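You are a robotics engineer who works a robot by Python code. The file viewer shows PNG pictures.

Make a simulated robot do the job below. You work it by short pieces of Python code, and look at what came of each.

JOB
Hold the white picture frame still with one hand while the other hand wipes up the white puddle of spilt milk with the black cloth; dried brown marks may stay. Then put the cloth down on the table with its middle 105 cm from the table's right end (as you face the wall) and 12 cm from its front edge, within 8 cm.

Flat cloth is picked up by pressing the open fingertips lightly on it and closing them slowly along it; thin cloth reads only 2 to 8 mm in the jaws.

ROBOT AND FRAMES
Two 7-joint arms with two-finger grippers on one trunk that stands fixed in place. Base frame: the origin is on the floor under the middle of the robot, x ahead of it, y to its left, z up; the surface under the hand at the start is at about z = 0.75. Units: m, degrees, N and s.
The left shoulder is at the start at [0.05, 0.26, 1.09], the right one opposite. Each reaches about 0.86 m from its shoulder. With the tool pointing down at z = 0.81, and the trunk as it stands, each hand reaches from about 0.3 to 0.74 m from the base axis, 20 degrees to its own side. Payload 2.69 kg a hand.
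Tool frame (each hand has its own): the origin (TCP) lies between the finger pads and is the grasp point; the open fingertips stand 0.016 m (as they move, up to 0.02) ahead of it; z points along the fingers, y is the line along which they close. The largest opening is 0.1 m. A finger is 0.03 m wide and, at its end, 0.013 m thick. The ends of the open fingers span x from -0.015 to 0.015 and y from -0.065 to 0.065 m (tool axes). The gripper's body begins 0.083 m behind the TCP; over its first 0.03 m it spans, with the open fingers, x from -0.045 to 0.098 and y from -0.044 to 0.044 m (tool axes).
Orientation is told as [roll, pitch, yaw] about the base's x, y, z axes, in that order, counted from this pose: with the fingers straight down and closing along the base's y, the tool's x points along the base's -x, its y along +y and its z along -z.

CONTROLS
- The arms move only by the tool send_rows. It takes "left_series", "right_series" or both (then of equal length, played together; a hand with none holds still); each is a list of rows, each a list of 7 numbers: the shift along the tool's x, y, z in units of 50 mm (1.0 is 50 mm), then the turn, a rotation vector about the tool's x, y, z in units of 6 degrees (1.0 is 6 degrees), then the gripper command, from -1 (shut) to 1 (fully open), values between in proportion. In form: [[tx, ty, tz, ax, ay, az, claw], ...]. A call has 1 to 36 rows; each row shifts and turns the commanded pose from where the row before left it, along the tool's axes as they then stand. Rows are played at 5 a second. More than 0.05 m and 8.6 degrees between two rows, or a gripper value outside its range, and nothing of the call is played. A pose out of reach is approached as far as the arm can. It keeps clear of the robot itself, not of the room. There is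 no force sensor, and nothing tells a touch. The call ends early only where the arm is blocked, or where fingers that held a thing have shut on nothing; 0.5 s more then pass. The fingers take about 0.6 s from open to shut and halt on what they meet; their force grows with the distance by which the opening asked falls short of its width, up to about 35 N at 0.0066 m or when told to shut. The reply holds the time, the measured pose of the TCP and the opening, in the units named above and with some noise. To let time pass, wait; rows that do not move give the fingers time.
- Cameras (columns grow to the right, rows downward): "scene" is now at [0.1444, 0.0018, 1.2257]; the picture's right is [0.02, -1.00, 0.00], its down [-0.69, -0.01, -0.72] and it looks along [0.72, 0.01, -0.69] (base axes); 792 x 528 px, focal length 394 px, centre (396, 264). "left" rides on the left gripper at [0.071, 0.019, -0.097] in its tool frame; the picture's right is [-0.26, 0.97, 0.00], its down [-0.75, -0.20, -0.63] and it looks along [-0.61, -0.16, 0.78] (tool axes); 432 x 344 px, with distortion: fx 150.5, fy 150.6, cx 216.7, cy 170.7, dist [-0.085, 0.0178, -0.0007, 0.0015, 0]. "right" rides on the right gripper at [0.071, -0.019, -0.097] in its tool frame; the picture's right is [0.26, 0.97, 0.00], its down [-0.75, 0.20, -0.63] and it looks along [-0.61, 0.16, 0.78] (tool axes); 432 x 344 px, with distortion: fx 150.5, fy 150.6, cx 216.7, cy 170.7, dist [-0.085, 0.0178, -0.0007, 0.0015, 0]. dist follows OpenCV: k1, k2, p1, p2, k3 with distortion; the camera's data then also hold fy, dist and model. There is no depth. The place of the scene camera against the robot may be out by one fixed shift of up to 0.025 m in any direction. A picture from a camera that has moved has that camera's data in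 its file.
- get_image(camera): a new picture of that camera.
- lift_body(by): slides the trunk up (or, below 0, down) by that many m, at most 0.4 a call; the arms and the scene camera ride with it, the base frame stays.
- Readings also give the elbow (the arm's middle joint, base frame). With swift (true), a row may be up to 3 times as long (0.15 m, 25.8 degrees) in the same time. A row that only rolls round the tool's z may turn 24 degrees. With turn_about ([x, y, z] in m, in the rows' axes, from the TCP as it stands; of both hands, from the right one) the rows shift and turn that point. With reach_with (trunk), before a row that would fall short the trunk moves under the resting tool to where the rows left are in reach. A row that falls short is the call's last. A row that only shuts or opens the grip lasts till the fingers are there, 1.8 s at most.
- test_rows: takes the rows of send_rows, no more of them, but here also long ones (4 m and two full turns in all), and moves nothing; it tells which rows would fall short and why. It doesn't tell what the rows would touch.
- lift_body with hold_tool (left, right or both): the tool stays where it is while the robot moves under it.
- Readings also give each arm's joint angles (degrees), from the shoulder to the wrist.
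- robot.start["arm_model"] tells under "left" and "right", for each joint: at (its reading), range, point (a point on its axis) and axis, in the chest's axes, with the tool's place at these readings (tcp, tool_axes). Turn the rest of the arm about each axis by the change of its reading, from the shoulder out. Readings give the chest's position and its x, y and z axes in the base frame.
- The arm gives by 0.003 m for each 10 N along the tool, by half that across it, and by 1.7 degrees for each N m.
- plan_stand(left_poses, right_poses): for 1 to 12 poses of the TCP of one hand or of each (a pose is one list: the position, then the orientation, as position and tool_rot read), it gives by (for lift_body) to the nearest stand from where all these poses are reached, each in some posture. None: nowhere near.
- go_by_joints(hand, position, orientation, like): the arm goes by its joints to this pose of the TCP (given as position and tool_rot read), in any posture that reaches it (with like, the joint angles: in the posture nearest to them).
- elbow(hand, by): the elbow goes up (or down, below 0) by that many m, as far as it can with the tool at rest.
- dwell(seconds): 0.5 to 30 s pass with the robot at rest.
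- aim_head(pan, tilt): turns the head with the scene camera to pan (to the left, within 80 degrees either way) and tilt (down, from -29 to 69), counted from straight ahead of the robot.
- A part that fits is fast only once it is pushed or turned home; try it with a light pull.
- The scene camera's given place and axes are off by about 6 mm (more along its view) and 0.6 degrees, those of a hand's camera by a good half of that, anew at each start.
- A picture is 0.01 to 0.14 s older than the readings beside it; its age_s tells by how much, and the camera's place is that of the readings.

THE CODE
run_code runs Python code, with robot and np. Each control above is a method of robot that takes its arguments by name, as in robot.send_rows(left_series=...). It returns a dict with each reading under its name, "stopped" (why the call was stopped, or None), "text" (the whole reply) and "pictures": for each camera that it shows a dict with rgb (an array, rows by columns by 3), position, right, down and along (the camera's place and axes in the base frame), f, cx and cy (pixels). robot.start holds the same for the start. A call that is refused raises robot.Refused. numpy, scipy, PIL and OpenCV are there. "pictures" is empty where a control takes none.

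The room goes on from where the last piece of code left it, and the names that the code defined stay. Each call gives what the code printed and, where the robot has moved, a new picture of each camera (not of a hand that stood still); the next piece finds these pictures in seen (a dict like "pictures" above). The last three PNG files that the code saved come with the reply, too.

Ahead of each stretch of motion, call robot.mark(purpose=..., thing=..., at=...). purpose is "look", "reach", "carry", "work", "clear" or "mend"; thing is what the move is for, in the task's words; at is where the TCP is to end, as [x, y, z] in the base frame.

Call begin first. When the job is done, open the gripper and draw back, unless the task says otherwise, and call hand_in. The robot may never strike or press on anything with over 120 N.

Request:
begin()

```text
The code runs in /workdir/runs/start0.
time_s: 0.0
left_position: [0.5137, 0.1781, 1.0069]
left_tool_rot: [0.0, 0.0, 0.0]
left_grip_width: 0.0998
left_joint angles: [104.0, 34.6, -89.1, 90.4, 101.7, -98.7, 56.8]
left_elbow: [0.3251, 0.4319, 1.1595]
right_position: [0.5155, -0.3371, 0.9942]
right_tool_rot: [0.0, 0.0, -0.1]
right_grip_width: 0.0999
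right_joint angles: [81.5, 50.1, -58.8, 91.0, -95.5, 114.6, -141.8]
right_elbow: [0.2743, -0.5012, 1.0653]
trunk travel left (down, up): [-0.148, 0.174]
chest position: [-0.0003, -0.0003, 1.0897]
chest axes: [[1.0, -0.0002, 0.0], [0.0002, 1.0, 0.0], [0.0, 0.0, 1.0]]
head pan, tilt: [1.0, 43.9]
at 0 s; pictures: scene, right, left
```

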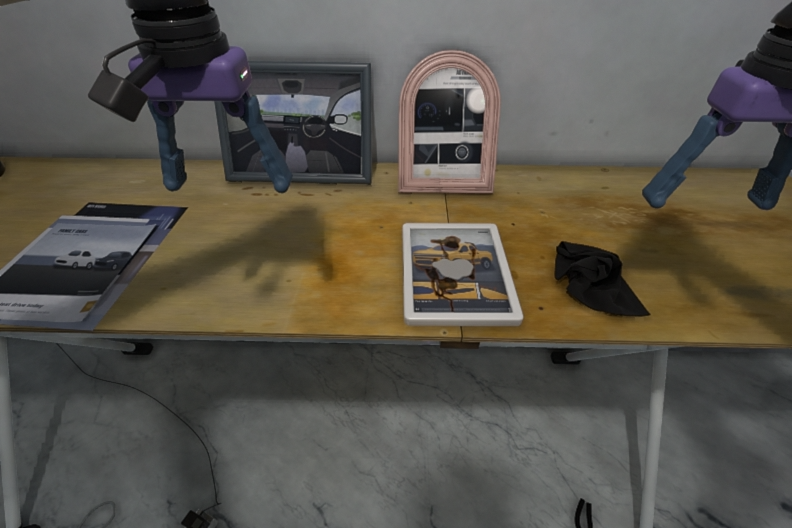

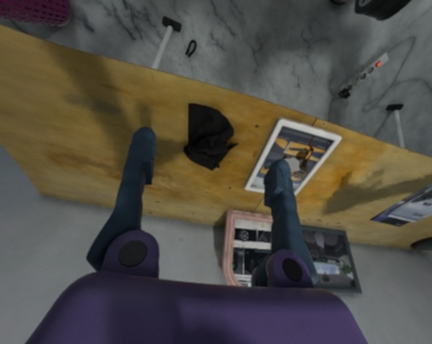

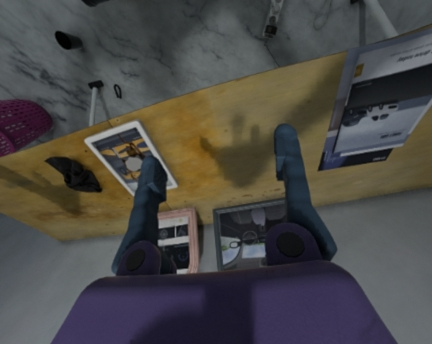

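```python
import numpy as np, cv2, json
from PIL import Image
S=robot.start
print(S.keys())
for k,p in S['pictures'].items():
    print(k,{a:(b if a!='rgb' else b.shape) for a,b in p.items()})
print(S['arm_model'])
def crop(p,box,scale,name,gain=1.0):
    im=p['rgb'][box[1]:box[3],box[0]:box[2]]
    im=cv2.resize(im,None,fx=scale,fy=scale,interpolation=cv2.INTER_CUBIC)
    if gain!=1.0:
        im=(255*(im/255.0)**(1/gain)).astype(np.uint8)
    Image.fromarray(im).save(name)
P0=S['pictures']
crop(P0['scene'],(380,200,680,360),4,'a.png',1.3)
crop(P0['right'],(0,0,432,344),3,'b.png',1.3)
crop(P0['left'],(0,0,432,344),3,'c.png',1.3)
```

```text
dict_keys(['stopped', 'text', 'time_s', 'left_position', 'left_tool_rot', 'left_grip_width', 'left_joint angles', 'left_elbow', 'right_position', 'right_tool_rot', 'right_grip_width', 'right_joint angles', 'right_elbow', 'trunk travel left (down, up)', 'chest position', 'chest axes', 'head pan, tilt', 'pictures', 'arm_model'])
scene {'position': array([0.1444, 0.0018, 1.2257]), 'right': array([ 0.0178, -0.9998,  0.    ]), 'down': array([-0.6931, -0.0124, -0.7207]), 'along': array([ 0.7206,  0.0129, -0.6933]), 'f': 394.2, 'cx': 396.0, 'cy': 264.0, 'age_s': 0.092, 'rgb': (528, 792, 3)}
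right {'position': array([ 0.4449, -0.3553,  1.0912]), 'right': array([-2.593e-01,  9.658e-01,  1.000e-04]), 'down': array([0.7504, 0.2014, 0.6296]), 'along': array([ 0.608 ,  0.1633, -0.777 ]), 'f': 150.5, 'cx': 216.7, 'cy': 170.7, 'fy': 150.6, 'dist': array([-0.085 ,  0.0178, -0.0007,  0.0015,  0.    ]), 'model': 'radial', 'age_s': 0.108, 'rgb': (344, 432, 3)}
left {'position': array([0.4435, 0.1964, 1.1024]), 'right': array([2.577e-01, 9.662e-01, 9.000e-04]), 'down': array([ 0.7505, -0.2008,  0.6296]), 'along': array([ 0.6085, -0.1616, -0.7769]), 'f': 150.5, 'cx': 216.7, 'cy': 170.7, 'fy': 150.6, 'dist': array([-0.085 ,  0.0178, -0.0007,  0.0015,  0.    ]), 'model': 'radial', 'age_s': 0.102, 'rgb': (344, 432, 3)}
{'left': {'at': [103.96, 34.61, -89.09, 90.44, 101.67, -98.68, 56.82], 'range': [[-66.0, 170.0], [-23.0, 147.0], [-147.0, 147.0], [2.0, 144.0], [-164.0, 164.0], [-115.0, 115.0], [-172.0, 172.0]], 'point': [[0.05, 0.1914, 0.0], [0.05, 0.26, 0.0], [0.1291, 0.3162, 0.0197], [0.3245, 0.431, 0.0686], [0.396, 0.3575, 0.088], [0.5138, 0.1775, 0.1209], [0.5137, 0.1775, 0.0659]], 'axis': [[0.0, -1.0, 0.0], [-0.2412, 0.0, 0.9705], [-0.7988, -0.568, -0.1985], [0.25, -0.0131, -0.9682], [-0.5411, 0.8273, -0.1509], [-0.8369, -0.5474, 0.0002], [0.0002, 0.0001, 1.0]], 'slides': [False, False, False, False, False, False, False], 'tcp': [0.5137, 0.1774, -0.0841], 'tool_axes': [[-1.0, -0.0001, 0.0002], [-0.0001, 1.0, -0.0001], [-0.0002, -0.0001, -1.0]]}, 'right': {'at': [81.48, 50.13, -58.79, 91.01, -95.54, 114.63, -141.81], 'range': [[-66.0, 170.0], [-23.0, 147.0], [-147.0, 147.0], [2.0, 144.0], [-164.0, 164.0], [-115.0, 115.0], [-172.0, 172.0]], 'point': [[0.05, -0.1914, 0.0], [0.05, -0.26, 0.0], [0.1128, -0.336, -0.0094], [0.2737, -0.5023, -0.023], [0.3599, -0.4599, 0.0179],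 [0.5154, -0.3377, 0.1086], [0.5154, -0.3377, 0.0536]], 'axis': [[0.0, -1.0, 0.0], [-0.1481, 0.0, -0.989], [0.634, -0.7675, -0.095], [-0.2666, -0.3322, 0.9048], [0.7147, 0.5617, 0.4168], [-0.6179, 0.7863, -0.0002], [0.0001, -0.0001, -1.0]], 'slides': [False, False, False, False, False, False, False], 'tcp': [0.5154, -0.3377, -0.0964], 'tool_axes': [[-1.0, 0.0004, -0.0001], [0.0004, 1.0, -0.0001], [0.0001, -0.0001, -1.0]]}}
at 0 s; pictures: a.png, b.png, c.png
```

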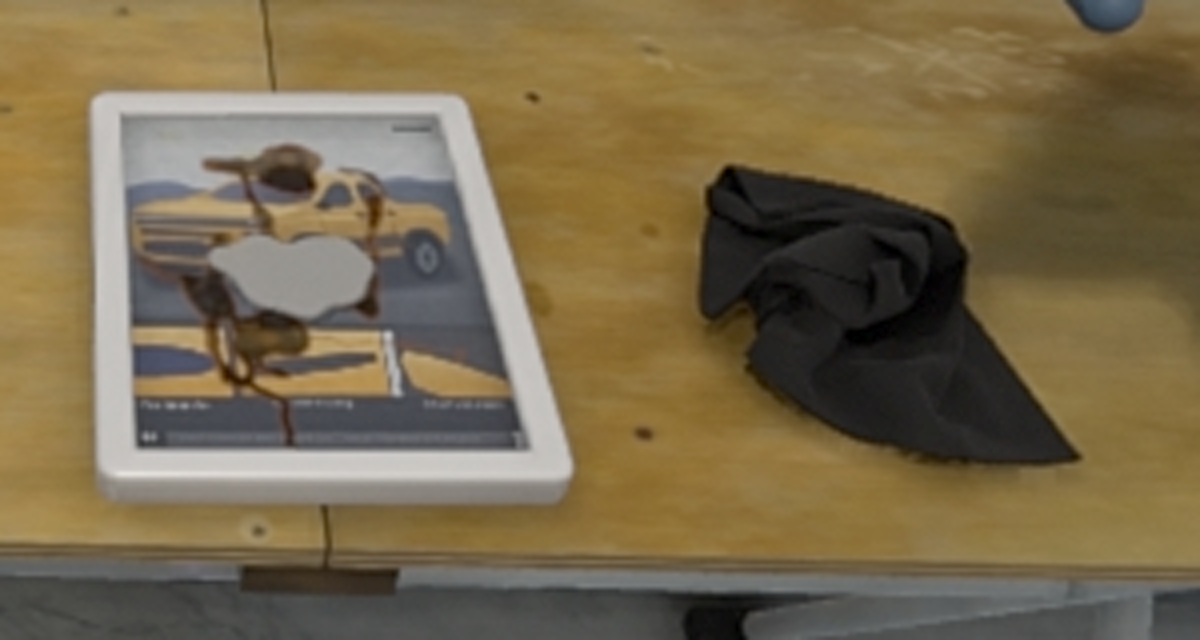

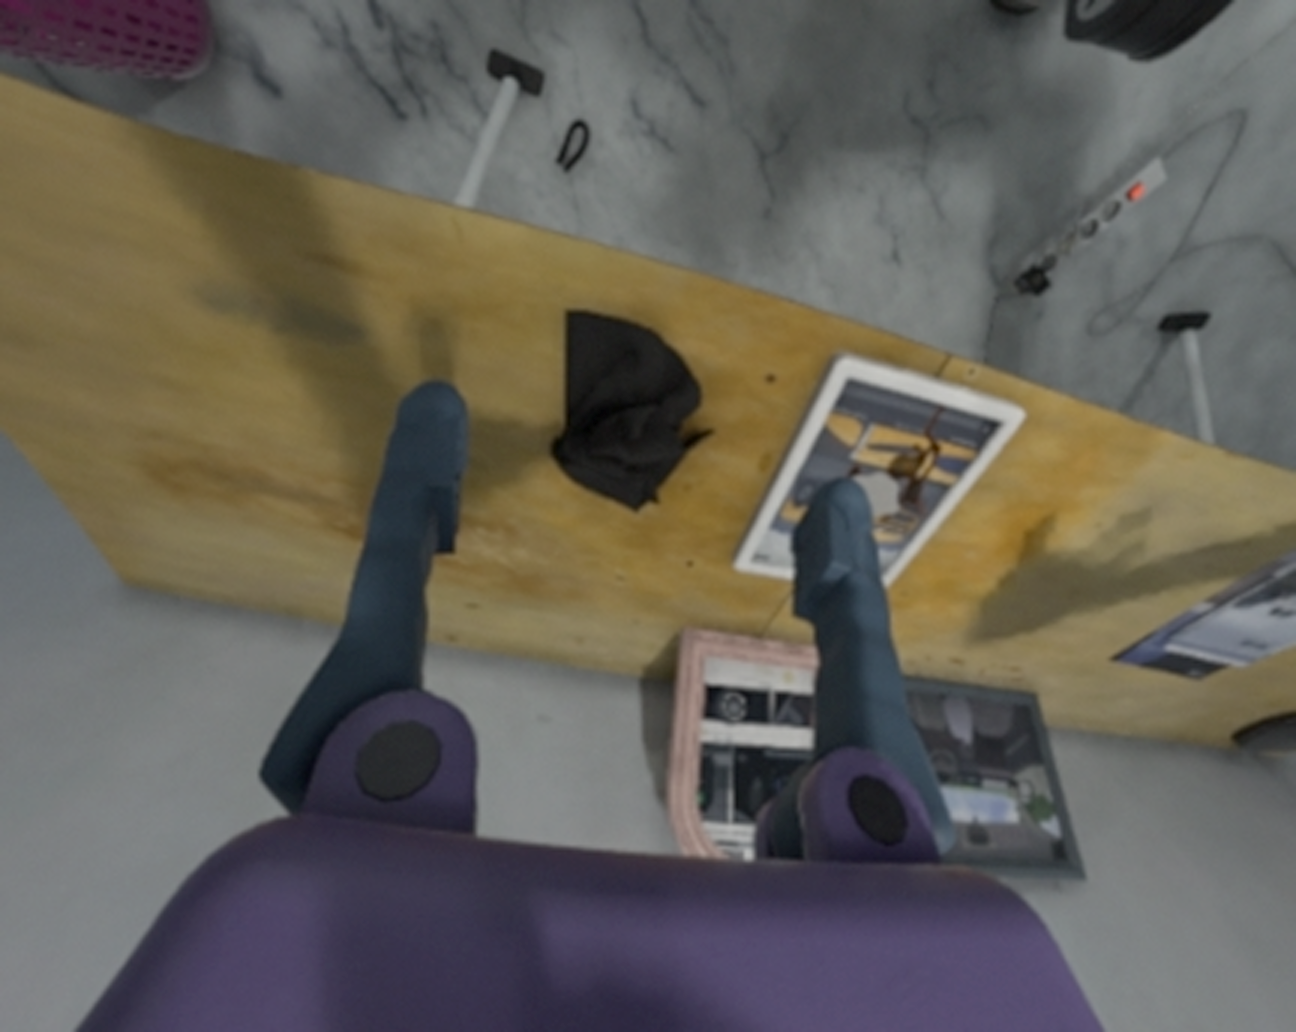

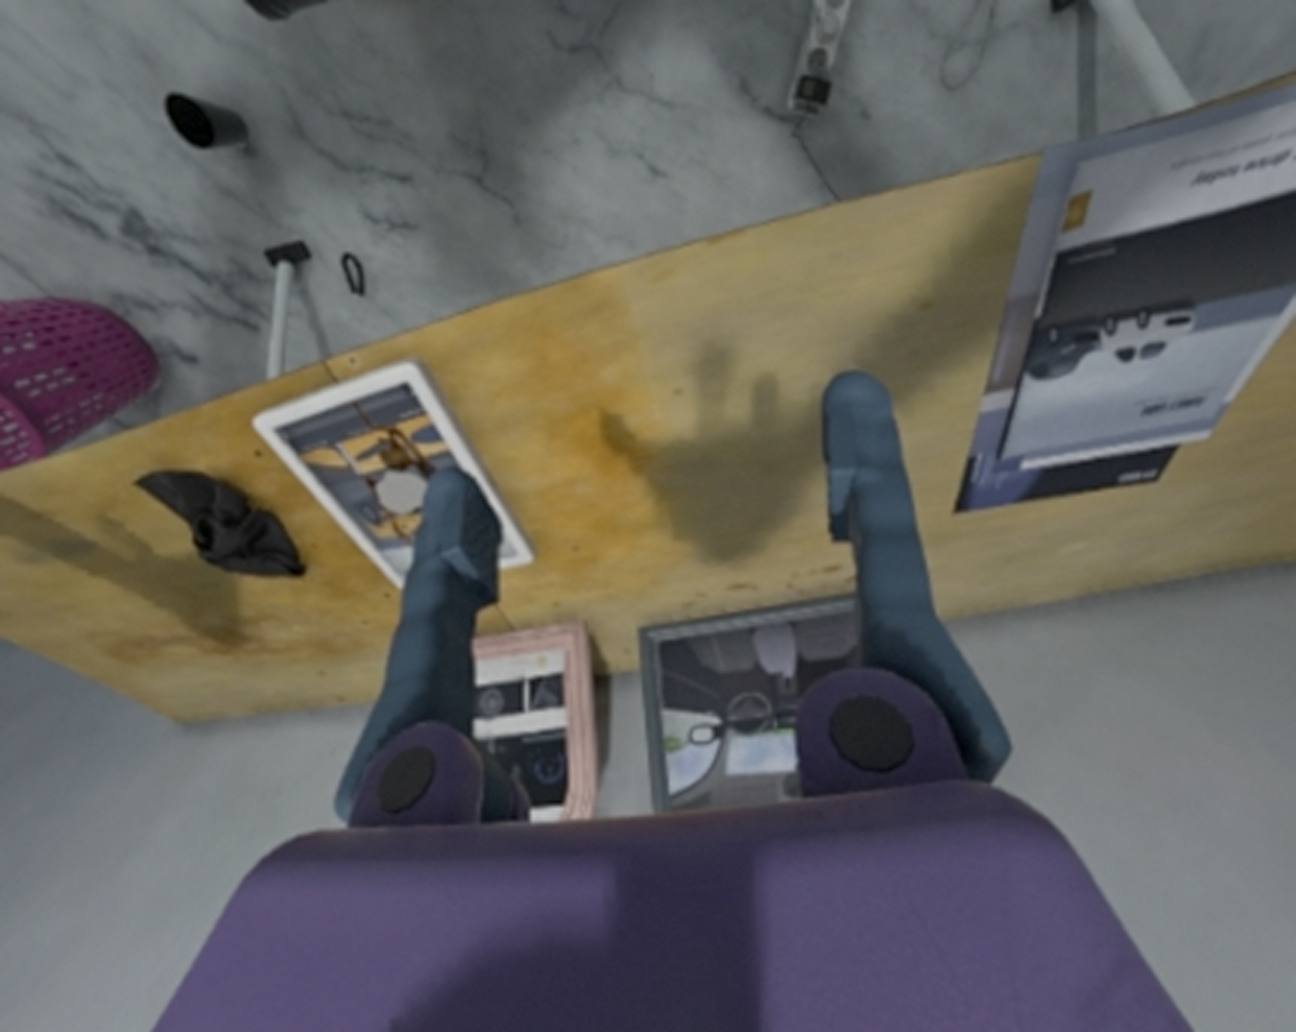

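```python
def ray(p,u,v):
    fy=p.get('fy',p['f'])
    K=np.array([[p['f'],0,p['cx']],[0,fy,p['cy']],[0,0,1.]])
    if 'dist' in p and p['dist'] is not None:
        xy=cv2.undistortPointsIter(np.array([[[u,v]]],float),K,np.array(p['dist'],float),None,None,(3,100,1e-9))[0,0]
    else:
        xy=[(u-p['cx'])/p['f'],(v-p['cy'])/fy]
    d=xy[0]*np.array(p['right'])+xy[1]*np.array(p['down'])+np.array(p['along'])
    return np.array(p['position'],float),d/np.linalg.norm(d)
def onz(p,u,v,z):
    o,d=ray(p,u,v); return o+d*(z-o[2])/d[2]
def proj(p,X):
    X=np.atleast_2d(X)-np.array(p['position'])
    c=np.stack([X@np.array(p['right']),X@np.array(p['down']),X@np.array(p['along'])],1)
    x=c[:,0]/c[:,2];y=c[:,1]/c[:,2]
    if 'dist' in p and p['dist'] is not None:
        k1,k2,p1,p2,k3=p['dist'];r2=x*x+y*y;s=1+k1*r2+k2*r2**2+k3*r2**3
        x,y=x*s+2*p1*x*y+p2*(r2+2*x*x),y*s+p1*(r2+2*y*y)+2*p2*x*y
    return np.stack([p['f']*x+p['cx'],p.get('fy',p['f'])*y+p['cy']],1)
def tri(obs):
    A=np.zeros((3,3));b=np.zeros(3);R=[]
    for p,u,v in obs:
        o,d=ray(p,u,v);M=np.eye(3)-np.outer(d,d);A+=M;b+=M@o;R.append((o,M))
    X=np.linalg.solve(A,b)
    return X,[float(np.linalg.norm(M@(X-o))) for o,M in R]
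np.set_printoptions(precision=4,suppress=True)
s,r,l=P0['scene'],P0['right'],P0['left']
def sc(u,v): return (s,380+(u+.5)/4-.5,200+(v+.5)/4-.5)
def rc(u,v): return (r,(u+.5)/3-.5,(v+.5)/3-.5)
def lc(u,v): return (l,(u+.5)/3-.5,(v+.5)/3-.5)
feats={'knot':[sc(644,433),rc(770,378),lc(258,453)],
'screw':[sc(258,530),rc(971,371),lc(352,361)],
'knot2':[sc(533,97),rc(690,564)],
'picNL':[sc(137,448),rc(1003,422),lc(405,381)],
'picNR':[sc(530,450),rc(848,378),lc(274,428)],
'picFR':[sc(440,117),rc(750,562)],
'clothtip':[sc(1080,458),rc(567,311),lc(137,483)],
}
for k,o in feats.items():
    print(k,tri(o), [onz(*q,0.75) for q in o])
    if len(o)==3: print('   hands',tri(o[1:]))
def ortho(p,xr,yr,z,res=0.001):
    xs=np.arange(xr[1],xr[0],-res);ys=np.arange(yr[1],yr[0],-res)
    X,Y=np.meshgrid(xs,ys,indexing='ij')
    uv=proj(p,np.stack([X.ravel(),Y.ravel(),np.full(X.size,z)],1)).astype(np.float32)
    return cv2.remap(p['rgb'],uv[:,0].reshape(X.shape),uv[:,1].reshape(X.shape),cv2.INTER_CUBIC)
print('far right corner',onz(*rc(125,583),0.75),onz(*lc(182,724),0.75),onz(*rc(0,432),0.75),onz(*lc(0,637),0.75))
for u,v in [(100,331),(300,335),(500,339),(780,345)]: print(onz(s,u,v,0.75))
```

```text
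knot (array([ 0.5531, -0.225 ,  0.7441]), [0.005404637457043453, 0.003816951657564412, 0.0042177449948164894]) [array([ 0.5441, -0.2167,  0.75  ]), array([ 0.5549, -0.2285,  0.75  ]), array([ 0.5501, -0.2237,  0.75  ])]
   hands (array([ 0.5533, -0.2277,  0.7473]), [0.0023042768496008034, 0.002304276849600931])
screw (array([ 0.5017, -0.0689,  0.7466]), [0.006184385189225217, 0.0028091556492932227, 0.004985878563510337]) [array([ 0.4951, -0.0629,  0.75  ]), array([ 0.5035, -0.0734,  0.75  ]), array([ 0.5015, -0.0726,  0.75  ])]
   hands (array([ 0.5025, -0.0731,  0.7495]), [0.0009745558493582115, 0.0009745558493583987])
knot2 (array([ 0.7782, -0.2214,  0.736 ]), [0.002992797405438852, 0.0029927974054389656]) [array([ 0.7555, -0.2148,  0.75  ]), array([ 0.7689, -0.2251,  0.75  ])]
picNL (array([ 0.5271, -0.0243,  0.7625]), [0.006729403333373717, 0.0038967166617184857, 0.005358854442479091]) [array([ 0.5331, -0.0189,  0.75  ]), array([ 0.5338, -0.0137,  0.75  ]), array([ 0.5296, -0.039 ,  0.75  ])]
   hands (array([ 0.5279, -0.0292,  0.765 ]), [0.0019303396630290083, 0.0019303396630290129])
picNR (array([ 0.5317, -0.172 ,  0.7587]), [0.004840872701663785, 0.0036304089608283807, 0.0038838739743220535]) [array([ 0.5348, -0.1706,  0.75  ]), array([ 0.5376, -0.1681,  0.75  ]), array([ 0.5328, -0.1866,  0.75  ])]
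   hands (array([ 0.5322, -0.1747,  0.7615]), [0.0022395714958460115, 0.002239571495845912])
picFR (array([ 0.7438, -0.1668,  0.751 ]), [0.003771211539339752, 0.00377121153933969]) [array([ 0.7392, -0.1672,  0.75  ]), array([ 0.7495, -0.1638,  0.75  ])]
clothtip (array([ 0.5441, -0.3911,  0.7441]), [0.0046199262032265926, 0.0034571565374607945, 0.0032790604841197667]) [array([ 0.5346, -0.3812,  0.75  ]), array([ 0.5459, -0.3913,  0.75  ]), array([ 0.5418, -0.3871,  0.75  ])]
   hands (array([ 0.5444, -0.3915,  0.748 ]), [0.0019965802556007927, 0.0019965802556007116])
far right corner [ 0.9927 -0.8919  0.75  ] [ 0.9884 -0.875   0.75  ] [ 0.777  -0.8987  0.75  ] [ 0.6991 -0.8803  0.75  ]
[0.4881 0.4459 0.75  ]
[0.4862 0.1487 0.75  ]
[ 0.4843 -0.1433  0.75  ]
[ 0.4811 -0.543   0.75  ]
at 0 s; pictures: none, as the robot has not moved
```

```python
def avg(cam,n=8):
    ps=[robot.get_image(camera=cam)['pictures'][cam] for i in range(n)]
    p=dict(ps[-1]); p['rgb']=np.mean([q['rgb'].astype(float) for q in ps],0).round().astype(np.uint8)
    for k in ['position','right','down','along']:
        p[k]=np.mean([q[k] for q in ps],0)
    return p
A0={c:avg(c) for c in ['scene','right','left']}
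for c in A0: print(c,A0[c]['position'],A0[c]['along'])
def gam(im,g): return (255*(im/255.0)**(1/g)).astype(np.uint8)
def grid(im,xr,yr,res,step=0.05):
    im=im.copy()
    for x in np.arange(np.ceil(xr[0]/step)*step,xr[1],step):
        v=int(round((xr[1]-x)/res)); cv2.line(im,(0,v),(im.shape[1],v),(0,255,255),1); cv2.putText(im,'%.2f'%x,(2,v-2),0,0.4,(255,0,0),1)
    for y in np.arange(np.ceil(yr[0]/step)*step,yr[1],step):
        u=int(round((yr[1]-y)/res)); cv2.line(im,(u,0),(u,im.shape[0]),(0,255,255),1); cv2.putText(im,'%.2f'%y,(u+2,12),0,0.4,(255,0,0),1)
    return im
xr,yr=(0.46,0.80),(-0.44,0.04)
ims=[grid(gam(ortho(A0[c],xr,yr,0.762,0.0007),1.5),xr,yr,0.0007) for c in ['scene','right','left']]
Image.fromarray(np.vstack([np.hstack(ims[:2]),np.hstack([ims[2],ims[2]*0])])).save('a.png')
def cr(p,box,scale,g=1.0,mul=1.0):
    im=p['rgb'][box[1]:box[3],box[0]:box[2]]
    im=cv2.resize(im,None,fx=scale,fy=scale,interpolation=cv2.INTER_CUBIC)
    return gam(np.clip(im*float(mul),0,255),g)
Image.fromarray(cr(A0['scene'],(540,225,660,330),9,1.3,3)).save('b.png')
Image.fromarray(np.hstack([cr(A0['right'],(170,95,250,175),9,1.3,3),cr(A0['left'],(35,135,115,215),9,1.3,3)])).save('c.png')
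```

```text
scene [0.1444 0.0018 1.2257] [ 0.7206  0.0129 -0.6933]
right [ 0.4449 -0.3553  1.0912] [ 0.608   0.1633 -0.777 ]
left [0.4435 0.1964 1.1024] [ 0.6085 -0.1616 -0.7769]
at 0 s; pictures: a.png, b.png, c.png
```

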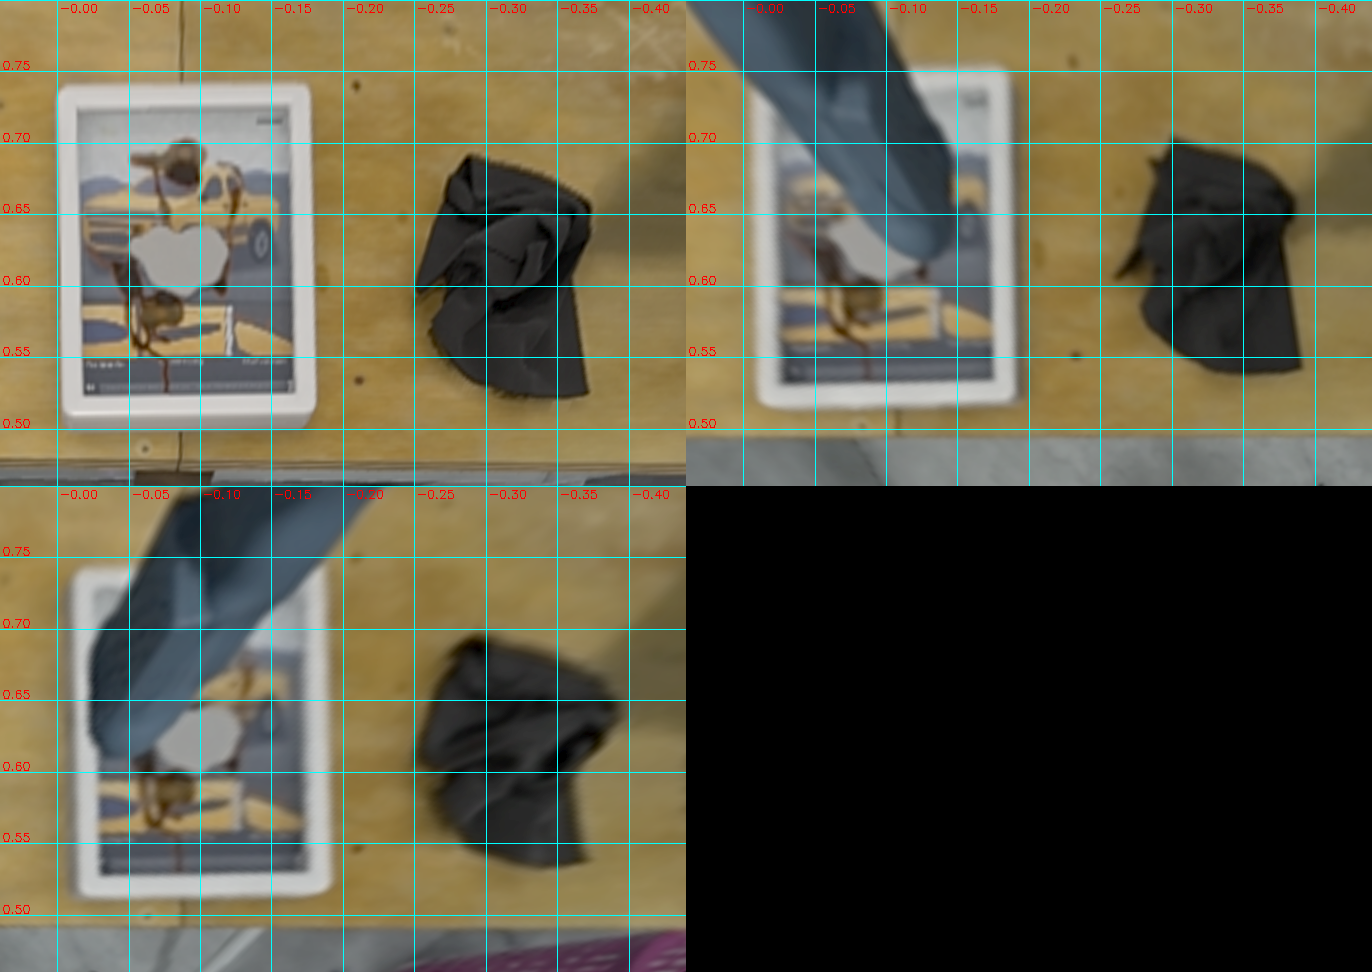

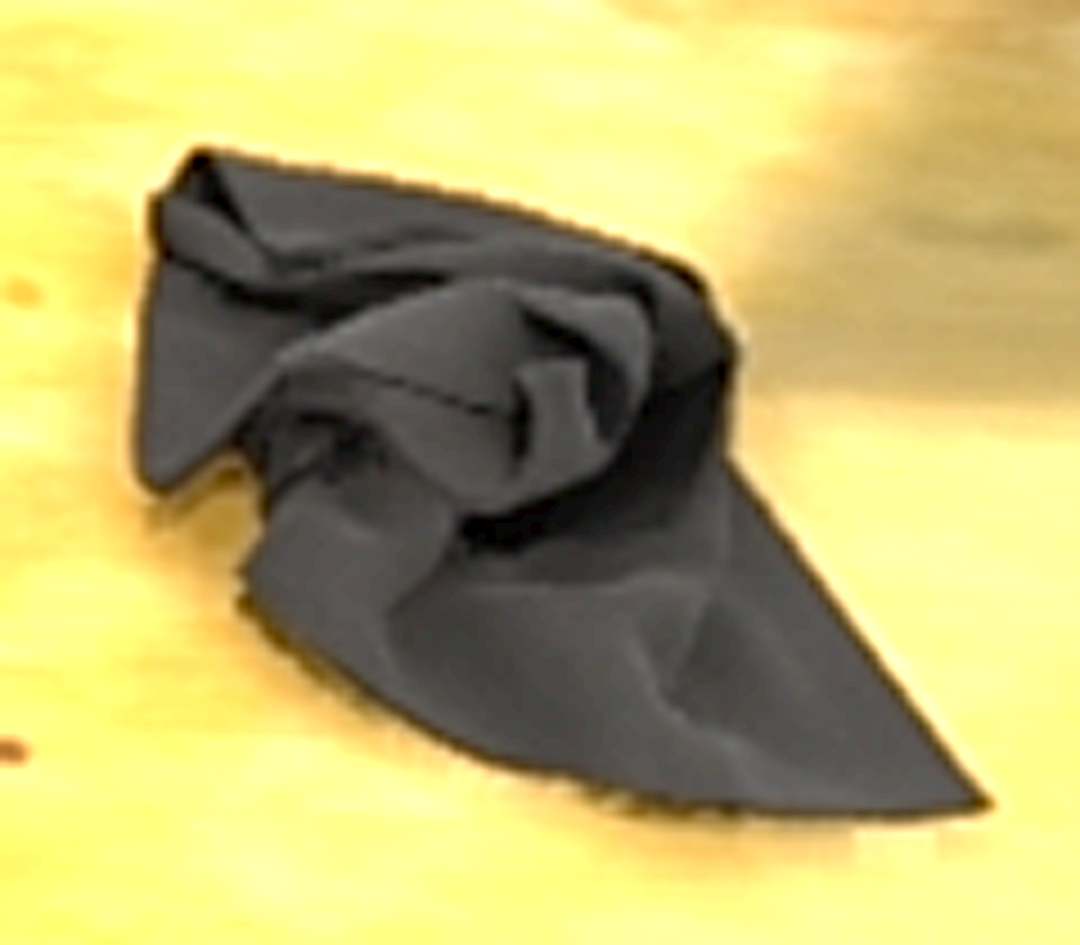

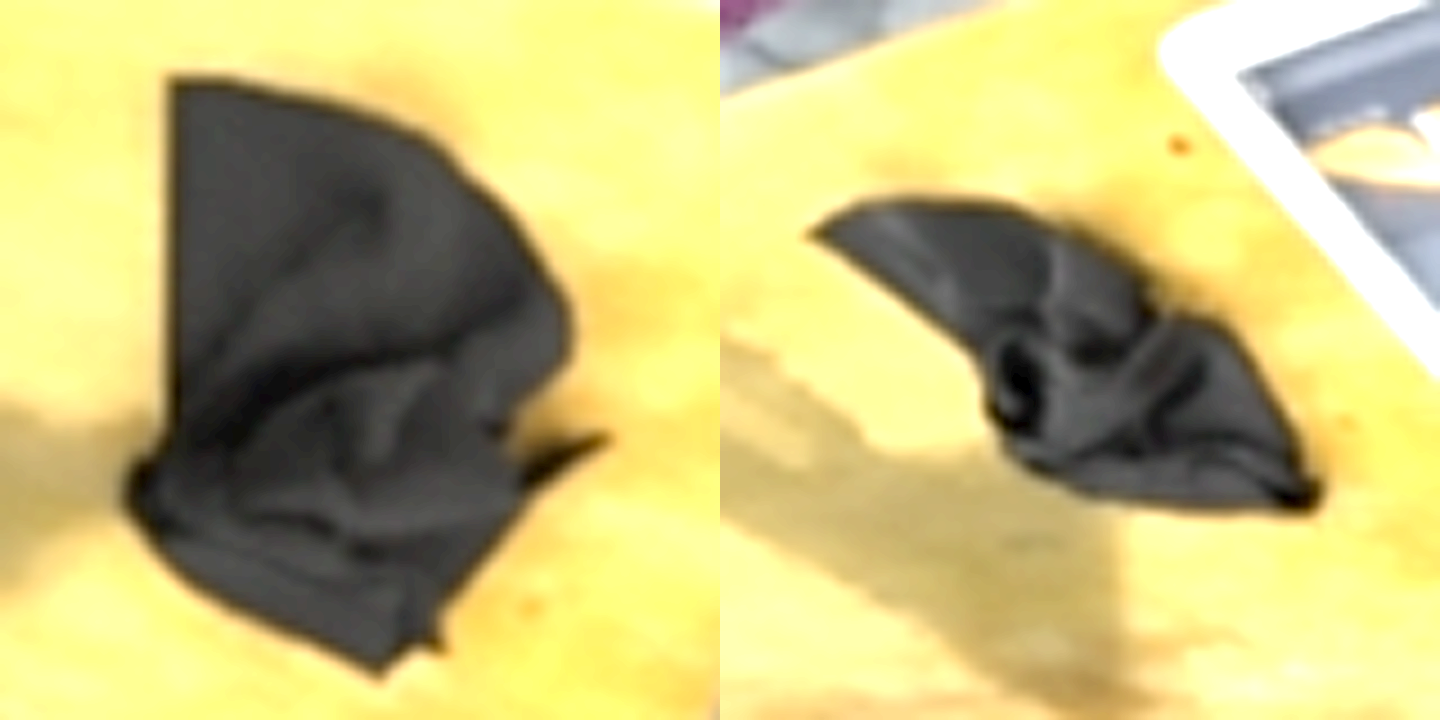

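```python
from scipy.spatial.transform import Rotation as Ro, Slerp
from scipy.interpolate import CubicSpline, PchipInterpolator
R0=np.diag([-1.,1,-1])
def Rm(rpy): return Ro.from_euler('xyz',rpy,degrees=True).as_matrix()@R0
def rpy(R): return Ro.from_matrix(R@R0.T).as_euler('xyz',degrees=True)
cmd={'left':[np.array([0.5137,0.1775,1.006]),Rm([0,0,0]),1.0],'right':[np.array([0.5154,-0.3375,0.9937]),Rm([0,0,0]),1.0]}
def rows_from(hand,poses,start=None):
    p,R,g=start or cmd[hand]; rows=[]
    for q,Q,gg in poses:
        t=R.T@(np.array(q)-p)/0.05; a=Ro.from_matrix(R.T@Q).as_rotvec(degrees=True)/6
        rows.append([float(x) for x in (*t,*a,gg)]); p,R=np.array(q),Q
    return rows
def ease(n):
    t=np.arange(1,n+1)/n; return 0.35*t+0.65*(3*t*t-2*t**3)
def seg(start,p1,R1,n,g=None,via=None,e=True):
    p0,Ra,g0=start; g=g0 if g is None else g
    sl=Slerp([0,1],Ro.from_matrix([Ra,R1])); out=[]
    ctrl=[np.array(p0)]+[np.array(v,float) for v in (via or [])]+[np.array(p1,float)]
    for t in (ease(n) if e else np.arange(1,n+1)/n):
        c=ctrl
        while len(c)>1: c=[(1-t)*a+t*b for a,b in zip(c[:-1],c[1:])]
        out.append([c[0],sl(min(t,1)).as_matrix(),g0+(g-g0)*t])
    return out
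def play(left=None,right=None,test=False,**kw):
    a={}
    if left: a['left_series']=rows_from('left',left)
    if right: a['right_series']=rows_from('right',right)
    if test:
        r=robot.test_rows(**a); print(r['text']); return r
    r=robot.send_rows(**a,**kw)
    if left: cmd['left']=list(left[-1])
    if right: cmd['right']=list(right[-1])
    print('stopped',r['stopped'],'t',r['time_s'])
    for h in cmd: print(h,r[h+'_position'],r[h+'_tool_rot'],r[h+'_grip_width'],'err',np.array(r[h+'_position'])-cmd[h][0],r[h+'_joint angles'])
    print('chest',r['chest position'])
    return r
Lp=seg(cmd['left'],[0.63,-0.005,0.83],Rm([0,-35,-89]),16)
Rp=seg(cmd['right'],[0.625,-0.322,0.85],Rm([0,0,-65]),16)
play(Lp,Rp,test=True)
R2=[[np.array([0.625,-0.322,0.85]),Rm([0,0,-65]),1],[np.array([0.625,-0.322,0.768]),Rm([0,0,-65]),1],[np.array([0.625,-0.25,0.88]),Rm([0,0,-55]),1],[np.array([0.67,-0.07,0.785]),Rm([15,0,-20]),1],[np.array([0.58,-0.07,0.785]),Rm([15,0,-20]),1],[np.array([0.61,0.05,0.88]),Rm([25,0,-30]),1],[np.array([0.61,0.165,0.78]),Rm([30,0,-40]),1]]
play(right=R2,test=True)
for t in [0,10,20,30]:
    print(t,robot.plan_stand(right_poses=[[0.61,0.165,0.78,t,0,-45]])['text'])
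```

```text
every row is in reach
every row is in reach
0 by: None
10 by: None
20 by: None
30 by: 0.0
at 0 s; pictures: scene
```

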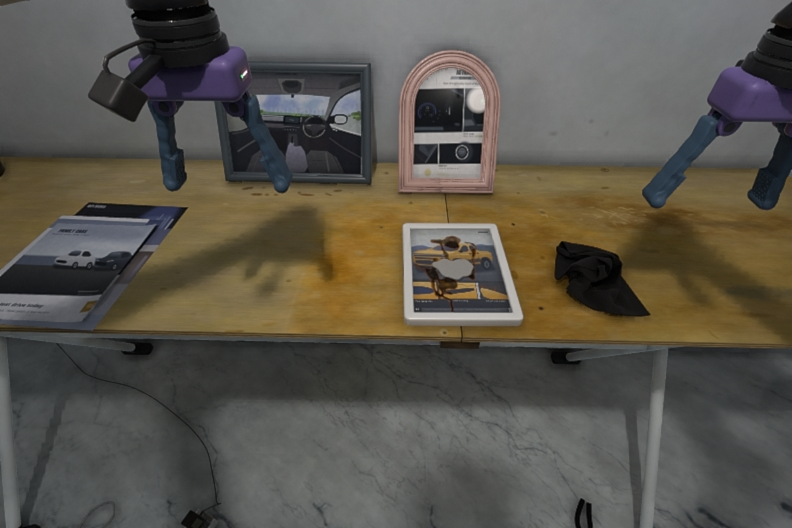

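```python
robot.mark(purpose='reach',thing='white picture frame',at=[0.63,-0.017,0.78])
Lp=seg(cmd['left'],[0.63,-0.013,0.815],Rm([0,-35,-89]),16,via=[[0.61,0.01,0.90]])
r=play(left=Lp)
L1=avg('left',6); S1=avg('scene',6)
Image.fromarray(cr(L1,(0,0,432,344),3,1.3)).save('a.png')
Image.fromarray(cr(S1,(260,150,560,350),4,1.3)).save('b.png')
```

```text
stopped None t 3.7
left [0.6282, -0.014, 0.815] [-0.2, -34.9, -88.8] 0.0998 err [-0.0018 -0.001   0.    ] [74.4, 8.9, -77.9, 49.6, 100.8, -65.7, -56.5]
right [0.5155, -0.3372, 0.9943] [0.0, 0.0, -0.1] 0.0999 err [0.0001 0.0003 0.0006] [81.5, 50.1, -58.8, 91.0, -95.5, 114.6, -141.8]
chest [-0.0003, -0.0003, 1.0896]
at 4 s; pictures: scene, left, a.png, b.png
```

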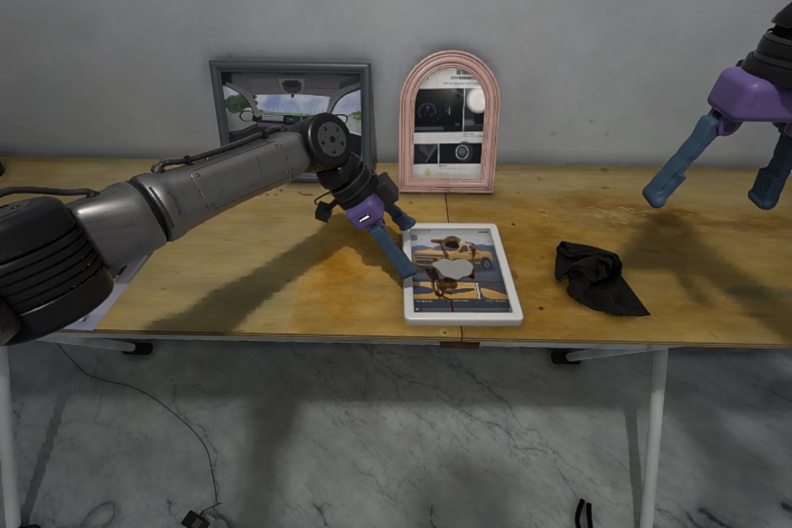

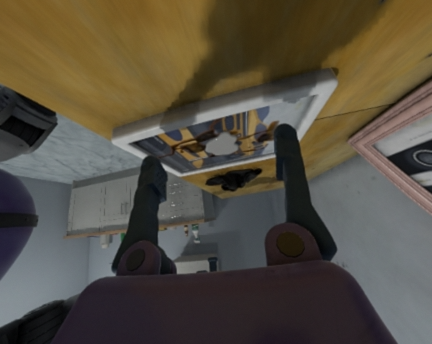

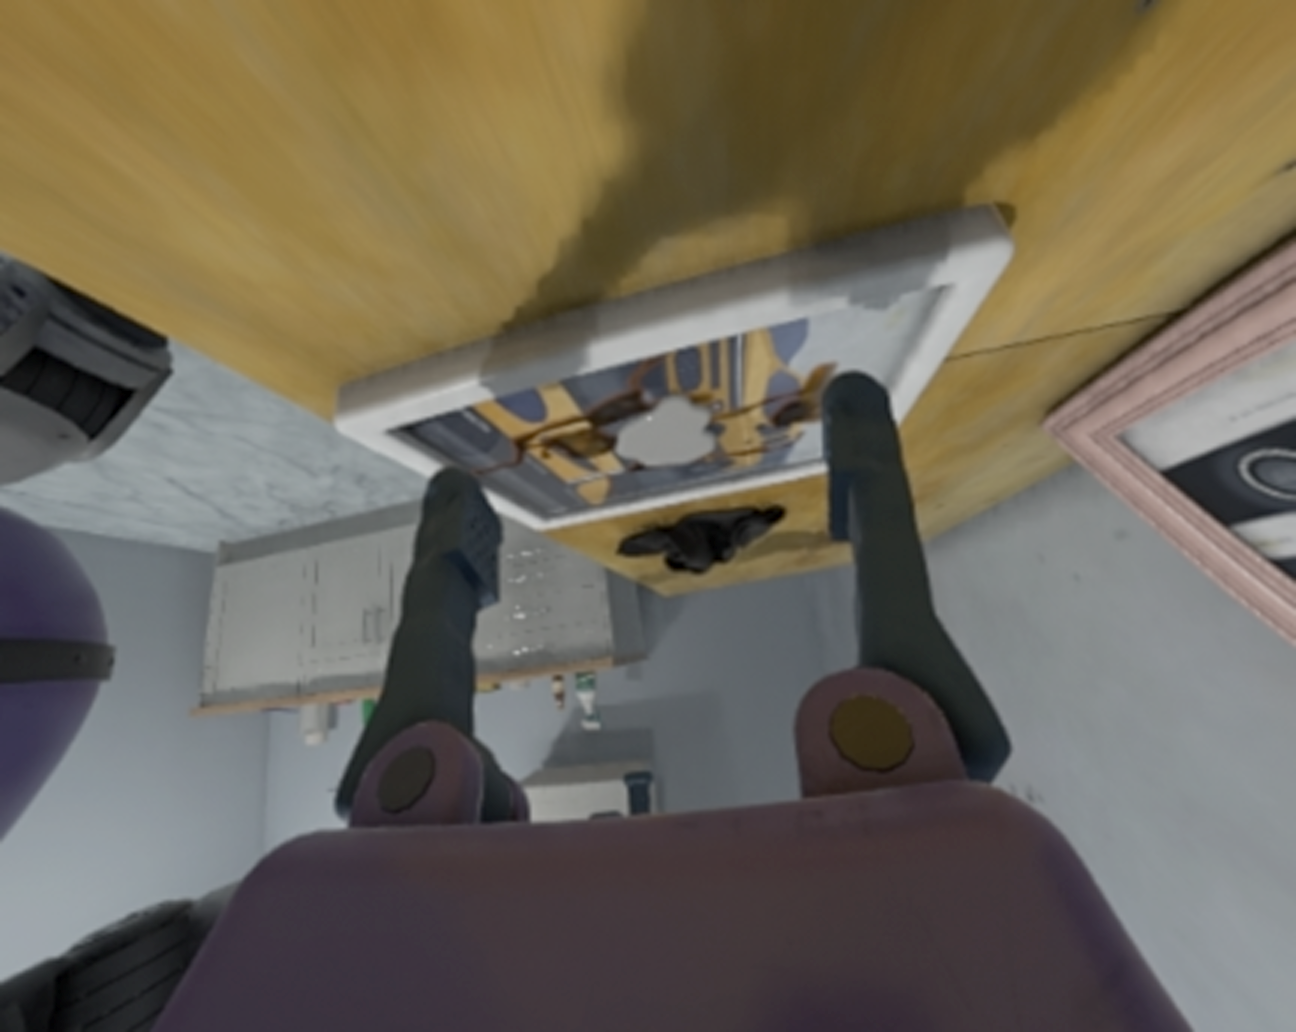

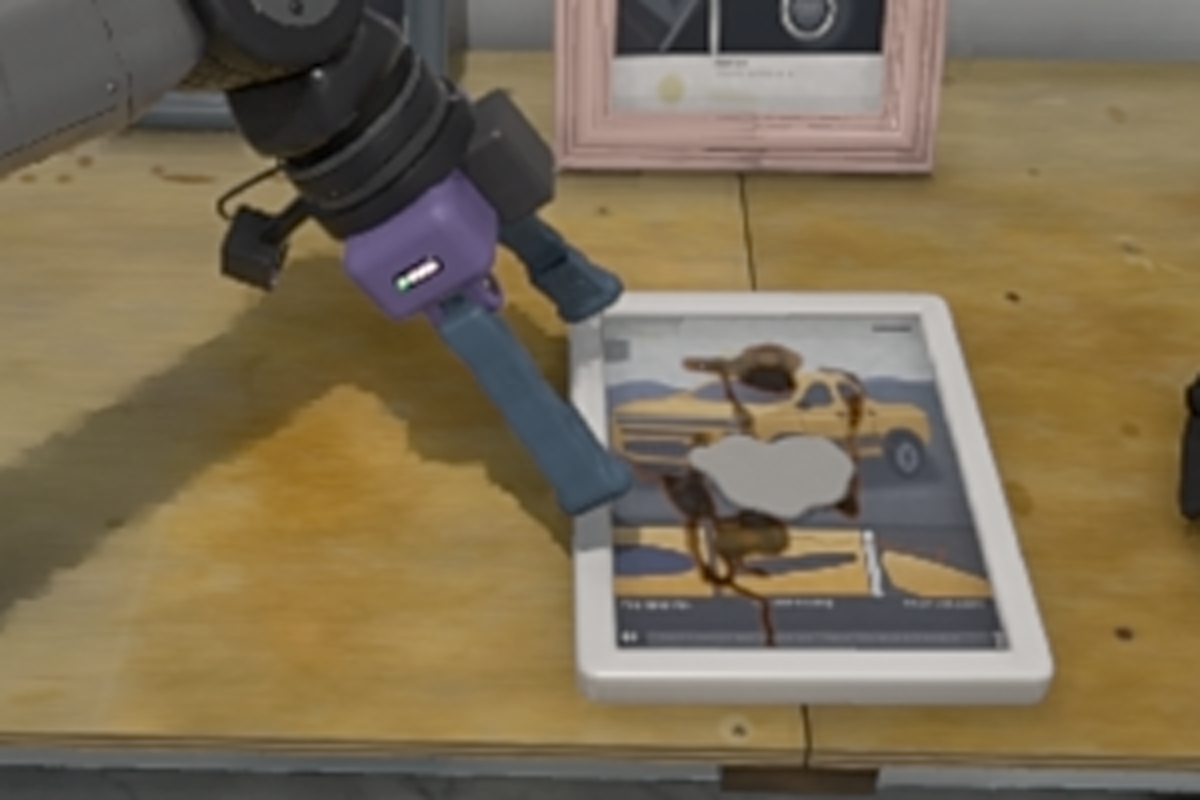

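```python
def tiles(items,scale=12,h=14):
    out=[]
    for p,u,v in items:
        u0,v0=int(round(u))-h,int(round(v))-h
        im=cr(p,(u0,v0,u0+2*h+1,v0+2*h+1),scale,1.3).copy()
        c=(int((u-u0+.5)*scale),int((v-v0+.5)*scale))
        cv2.drawMarker(im,c,(255,0,0),cv2.MARKER_CROSS,14,1)
        cv2.putText(im,'%.1f %.1f'%(u,v),(3,14),0,0.5,(0,255,0),1)
        out.append(im)
    while len(out)%4: out.append(out[0]*0)
    return np.vstack([np.hstack(out[i:i+4]) for i in range(0,len(out),4)])
def px(p,u,v,s=3,o=(0,0)): return (p,o[0]+(u+.5)/s-.5,o[1]+(v+.5)/s-.5)
s,r0,l0=A0['scene'],A0['right'],A0['left']
so=(380,200)
F={'NL':[px(s,137,448,4,so),px(r0,1003,422),px(l0,405,381),px(L1,385,431)],
'FL':[px(s,119,113,4,so),px(L1,957,284)],
'NR':[px(s,530,450,4,so),px(r0,848,378),px(l0,272,428)],
'FR':[px(s,442,115,4,so),px(r0,750,562)],
'tipN':[px(S1,572,514,4,(260,150))],
}
Image.fromarray(tiles([q for o in F.values() for q in o])).save('a.png')
for k in ['NL','FL','NR','FR']: print(k,tri(F[k]), tri(F[k][1:]) if len(F[k])>2 else '')
for z in [0.762,0.765,0.768]: print(z,onz(*F['NL'][3],z),onz(*F['FL'][1],z))
print(L1['position'])
for z in [0.747,0.75,0.753]: print(z,onz(*px(L1,342,386),z),onz(*px(L1,660,288),z),onz(*px(L1,990,206),z))
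# fingertip corners projected
def toolpts(pos,rot,pts): return np.array(pos)+np.array(pts)@Rm(rot).T
tp=toolpts(r['left_position'],r['left_tool_rot'],[[0.015,-0.057,0.016],[-0.015,-0.057,0.016],[0.015,0.057,0.016],[-0.015,0.057,0.016]])
print(tp); print((proj(S1,tp)-[260,150]+.5)*4); print((proj(L1,tp)+.5)*3)
```

```text
NL (array([ 0.5279, -0.0254,  0.7626]), [0.008032316563567673, 0.0027701202909665916, 0.004646044319691608, 0.003358794557037917]) (array([ 0.5284, -0.0291,  0.7637]), [0.0019598222660797537, 0.0023264957235507046, 0.0012223563598983836])
FL (array([ 0.7227, -0.0133,  0.7683]), [0.003876790711858839, 0.003876790711859047]) 
NR (array([ 0.5311, -0.1723,  0.7596]), [0.0053719787767376685, 0.004000937010849537, 0.004361389205584531]) (array([ 0.5316, -0.1754,  0.7627]), [0.0024931508590792834, 0.0024931508590792903])
FR (array([ 0.7429, -0.1675,  0.7525]), [0.003421034240764171, 0.003421034240763905]) 
0.762 [ 0.5283 -0.0299  0.762 ] [ 0.7339 -0.0267  0.762 ]
0.765 [ 0.5321 -0.0256  0.765 ] [ 0.7311 -0.0226  0.765 ]
0.768 [ 0.5359 -0.0214  0.768 ] [ 0.7283 -0.0185  0.768 ]
[0.646  0.1011 0.8551]
0.747 [ 0.5195 -0.0166  0.747 ] [ 0.6421 -0.0146  0.747 ] [ 0.7437 -0.0135  0.747 ]
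0.75 [ 0.523  -0.0133  0.75  ] [ 0.6422 -0.0113  0.75  ] [ 0.741  -0.0103  0.75  ]
0.753 [ 0.5265 -0.0101  0.753 ] [ 0.6423 -0.0081  0.753 ] [ 0.7383 -0.0071  0.753 ]
[[ 0.5711 -0.0119  0.7935]
 [ 0.5716 -0.0365  0.8106]
 [ 0.6851 -0.0098  0.7931]
 [ 0.6856 -0.0344  0.8103]]
[[601.8936 499.2595]
 [668.2072 467.1672]
 [594.9659 314.0752]
 [653.093  282.6475]]
[[456.2424 465.579 ]
 [500.691  536.3037]
 [841.6377 371.3785]
 [842.6141 463.7213]]
at 4 s; pictures: a.png
```

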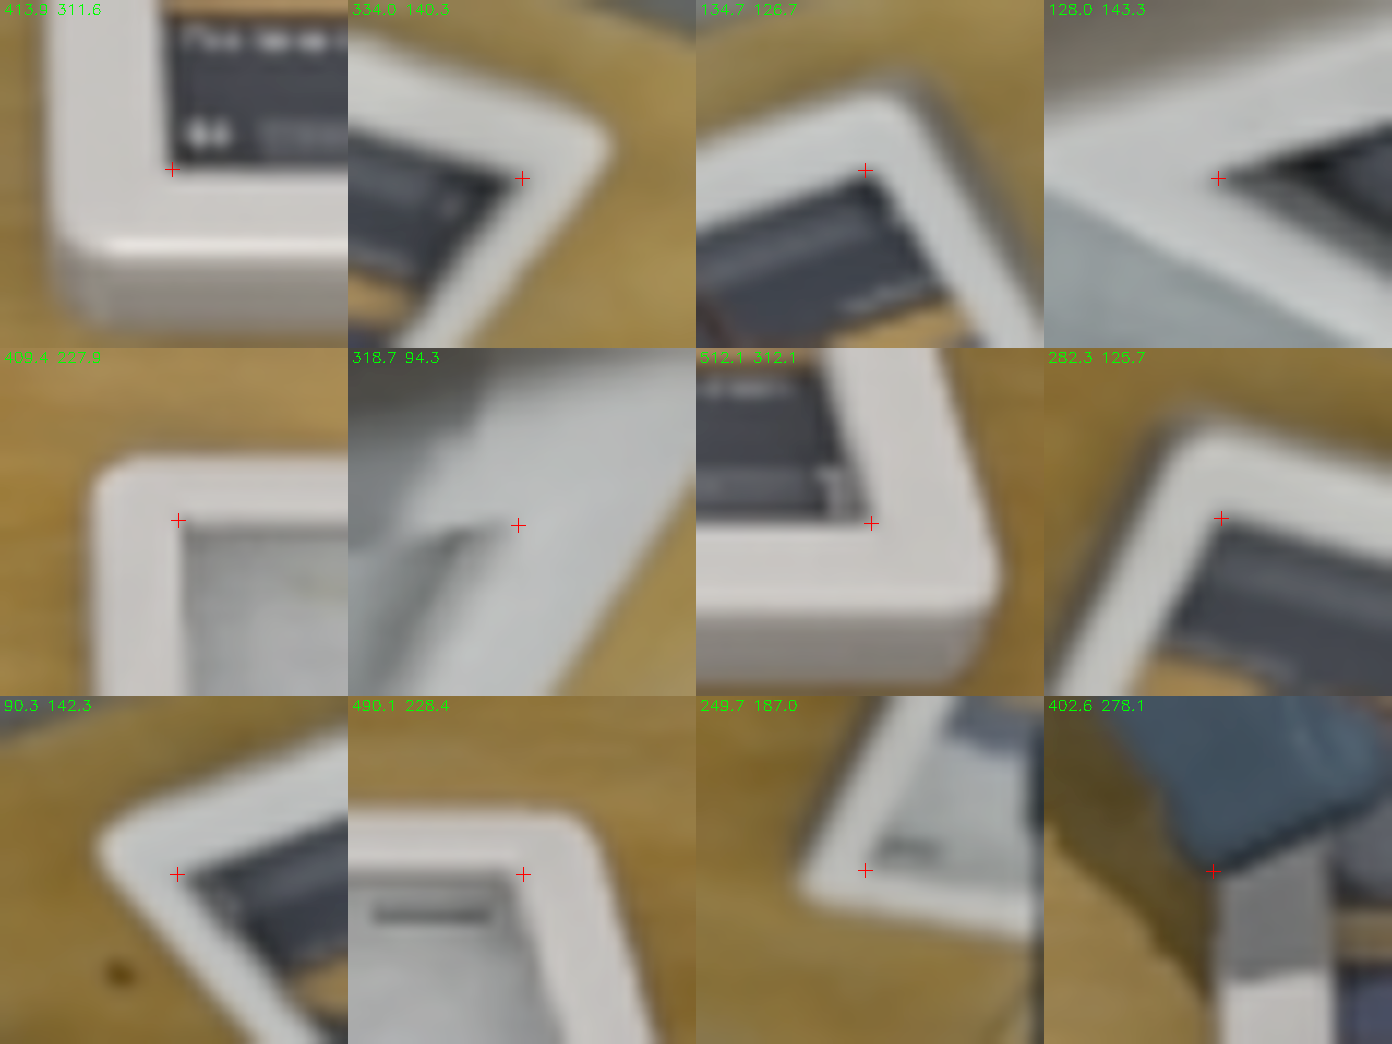

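```python
robot.mark(purpose='work',thing='white picture frame (hold it still)',at=[0.63,-0.022,0.78])
r=play(left=seg(cmd['left'],[0.631,-0.022,0.780],Rm([0,-35,-89]),7))
L2=avg('left',6); S2=avg('scene',6)
Image.fromarray(cr(L2,(60,60,380,230),4,1.3)[::-1,::-1]).save('a.png')
Image.fromarray(cr(S2,(340,190,540,340),6,1.3)).save('b.png')
```

```text
stopped None t 5.5
left [0.6313, -0.0208, 0.7854] [0.0, -35.0, -88.8] 0.0998 err [0.0003 0.0012 0.0054] [71.9, 5.7, -77.4, 43.8, 100.0, -64.0, -60.2]
right [0.5151, -0.337, 0.9946] [0.0, -0.1, -0.1] 0.0999 err [-0.0003  0.0005  0.0009] [81.5, 50.1, -58.8, 91.0, -95.5, 114.6, -141.8]
chest [-0.0008, -0.0002, 1.0898]
at 5 s; pictures: scene, left, a.png, b.png
```

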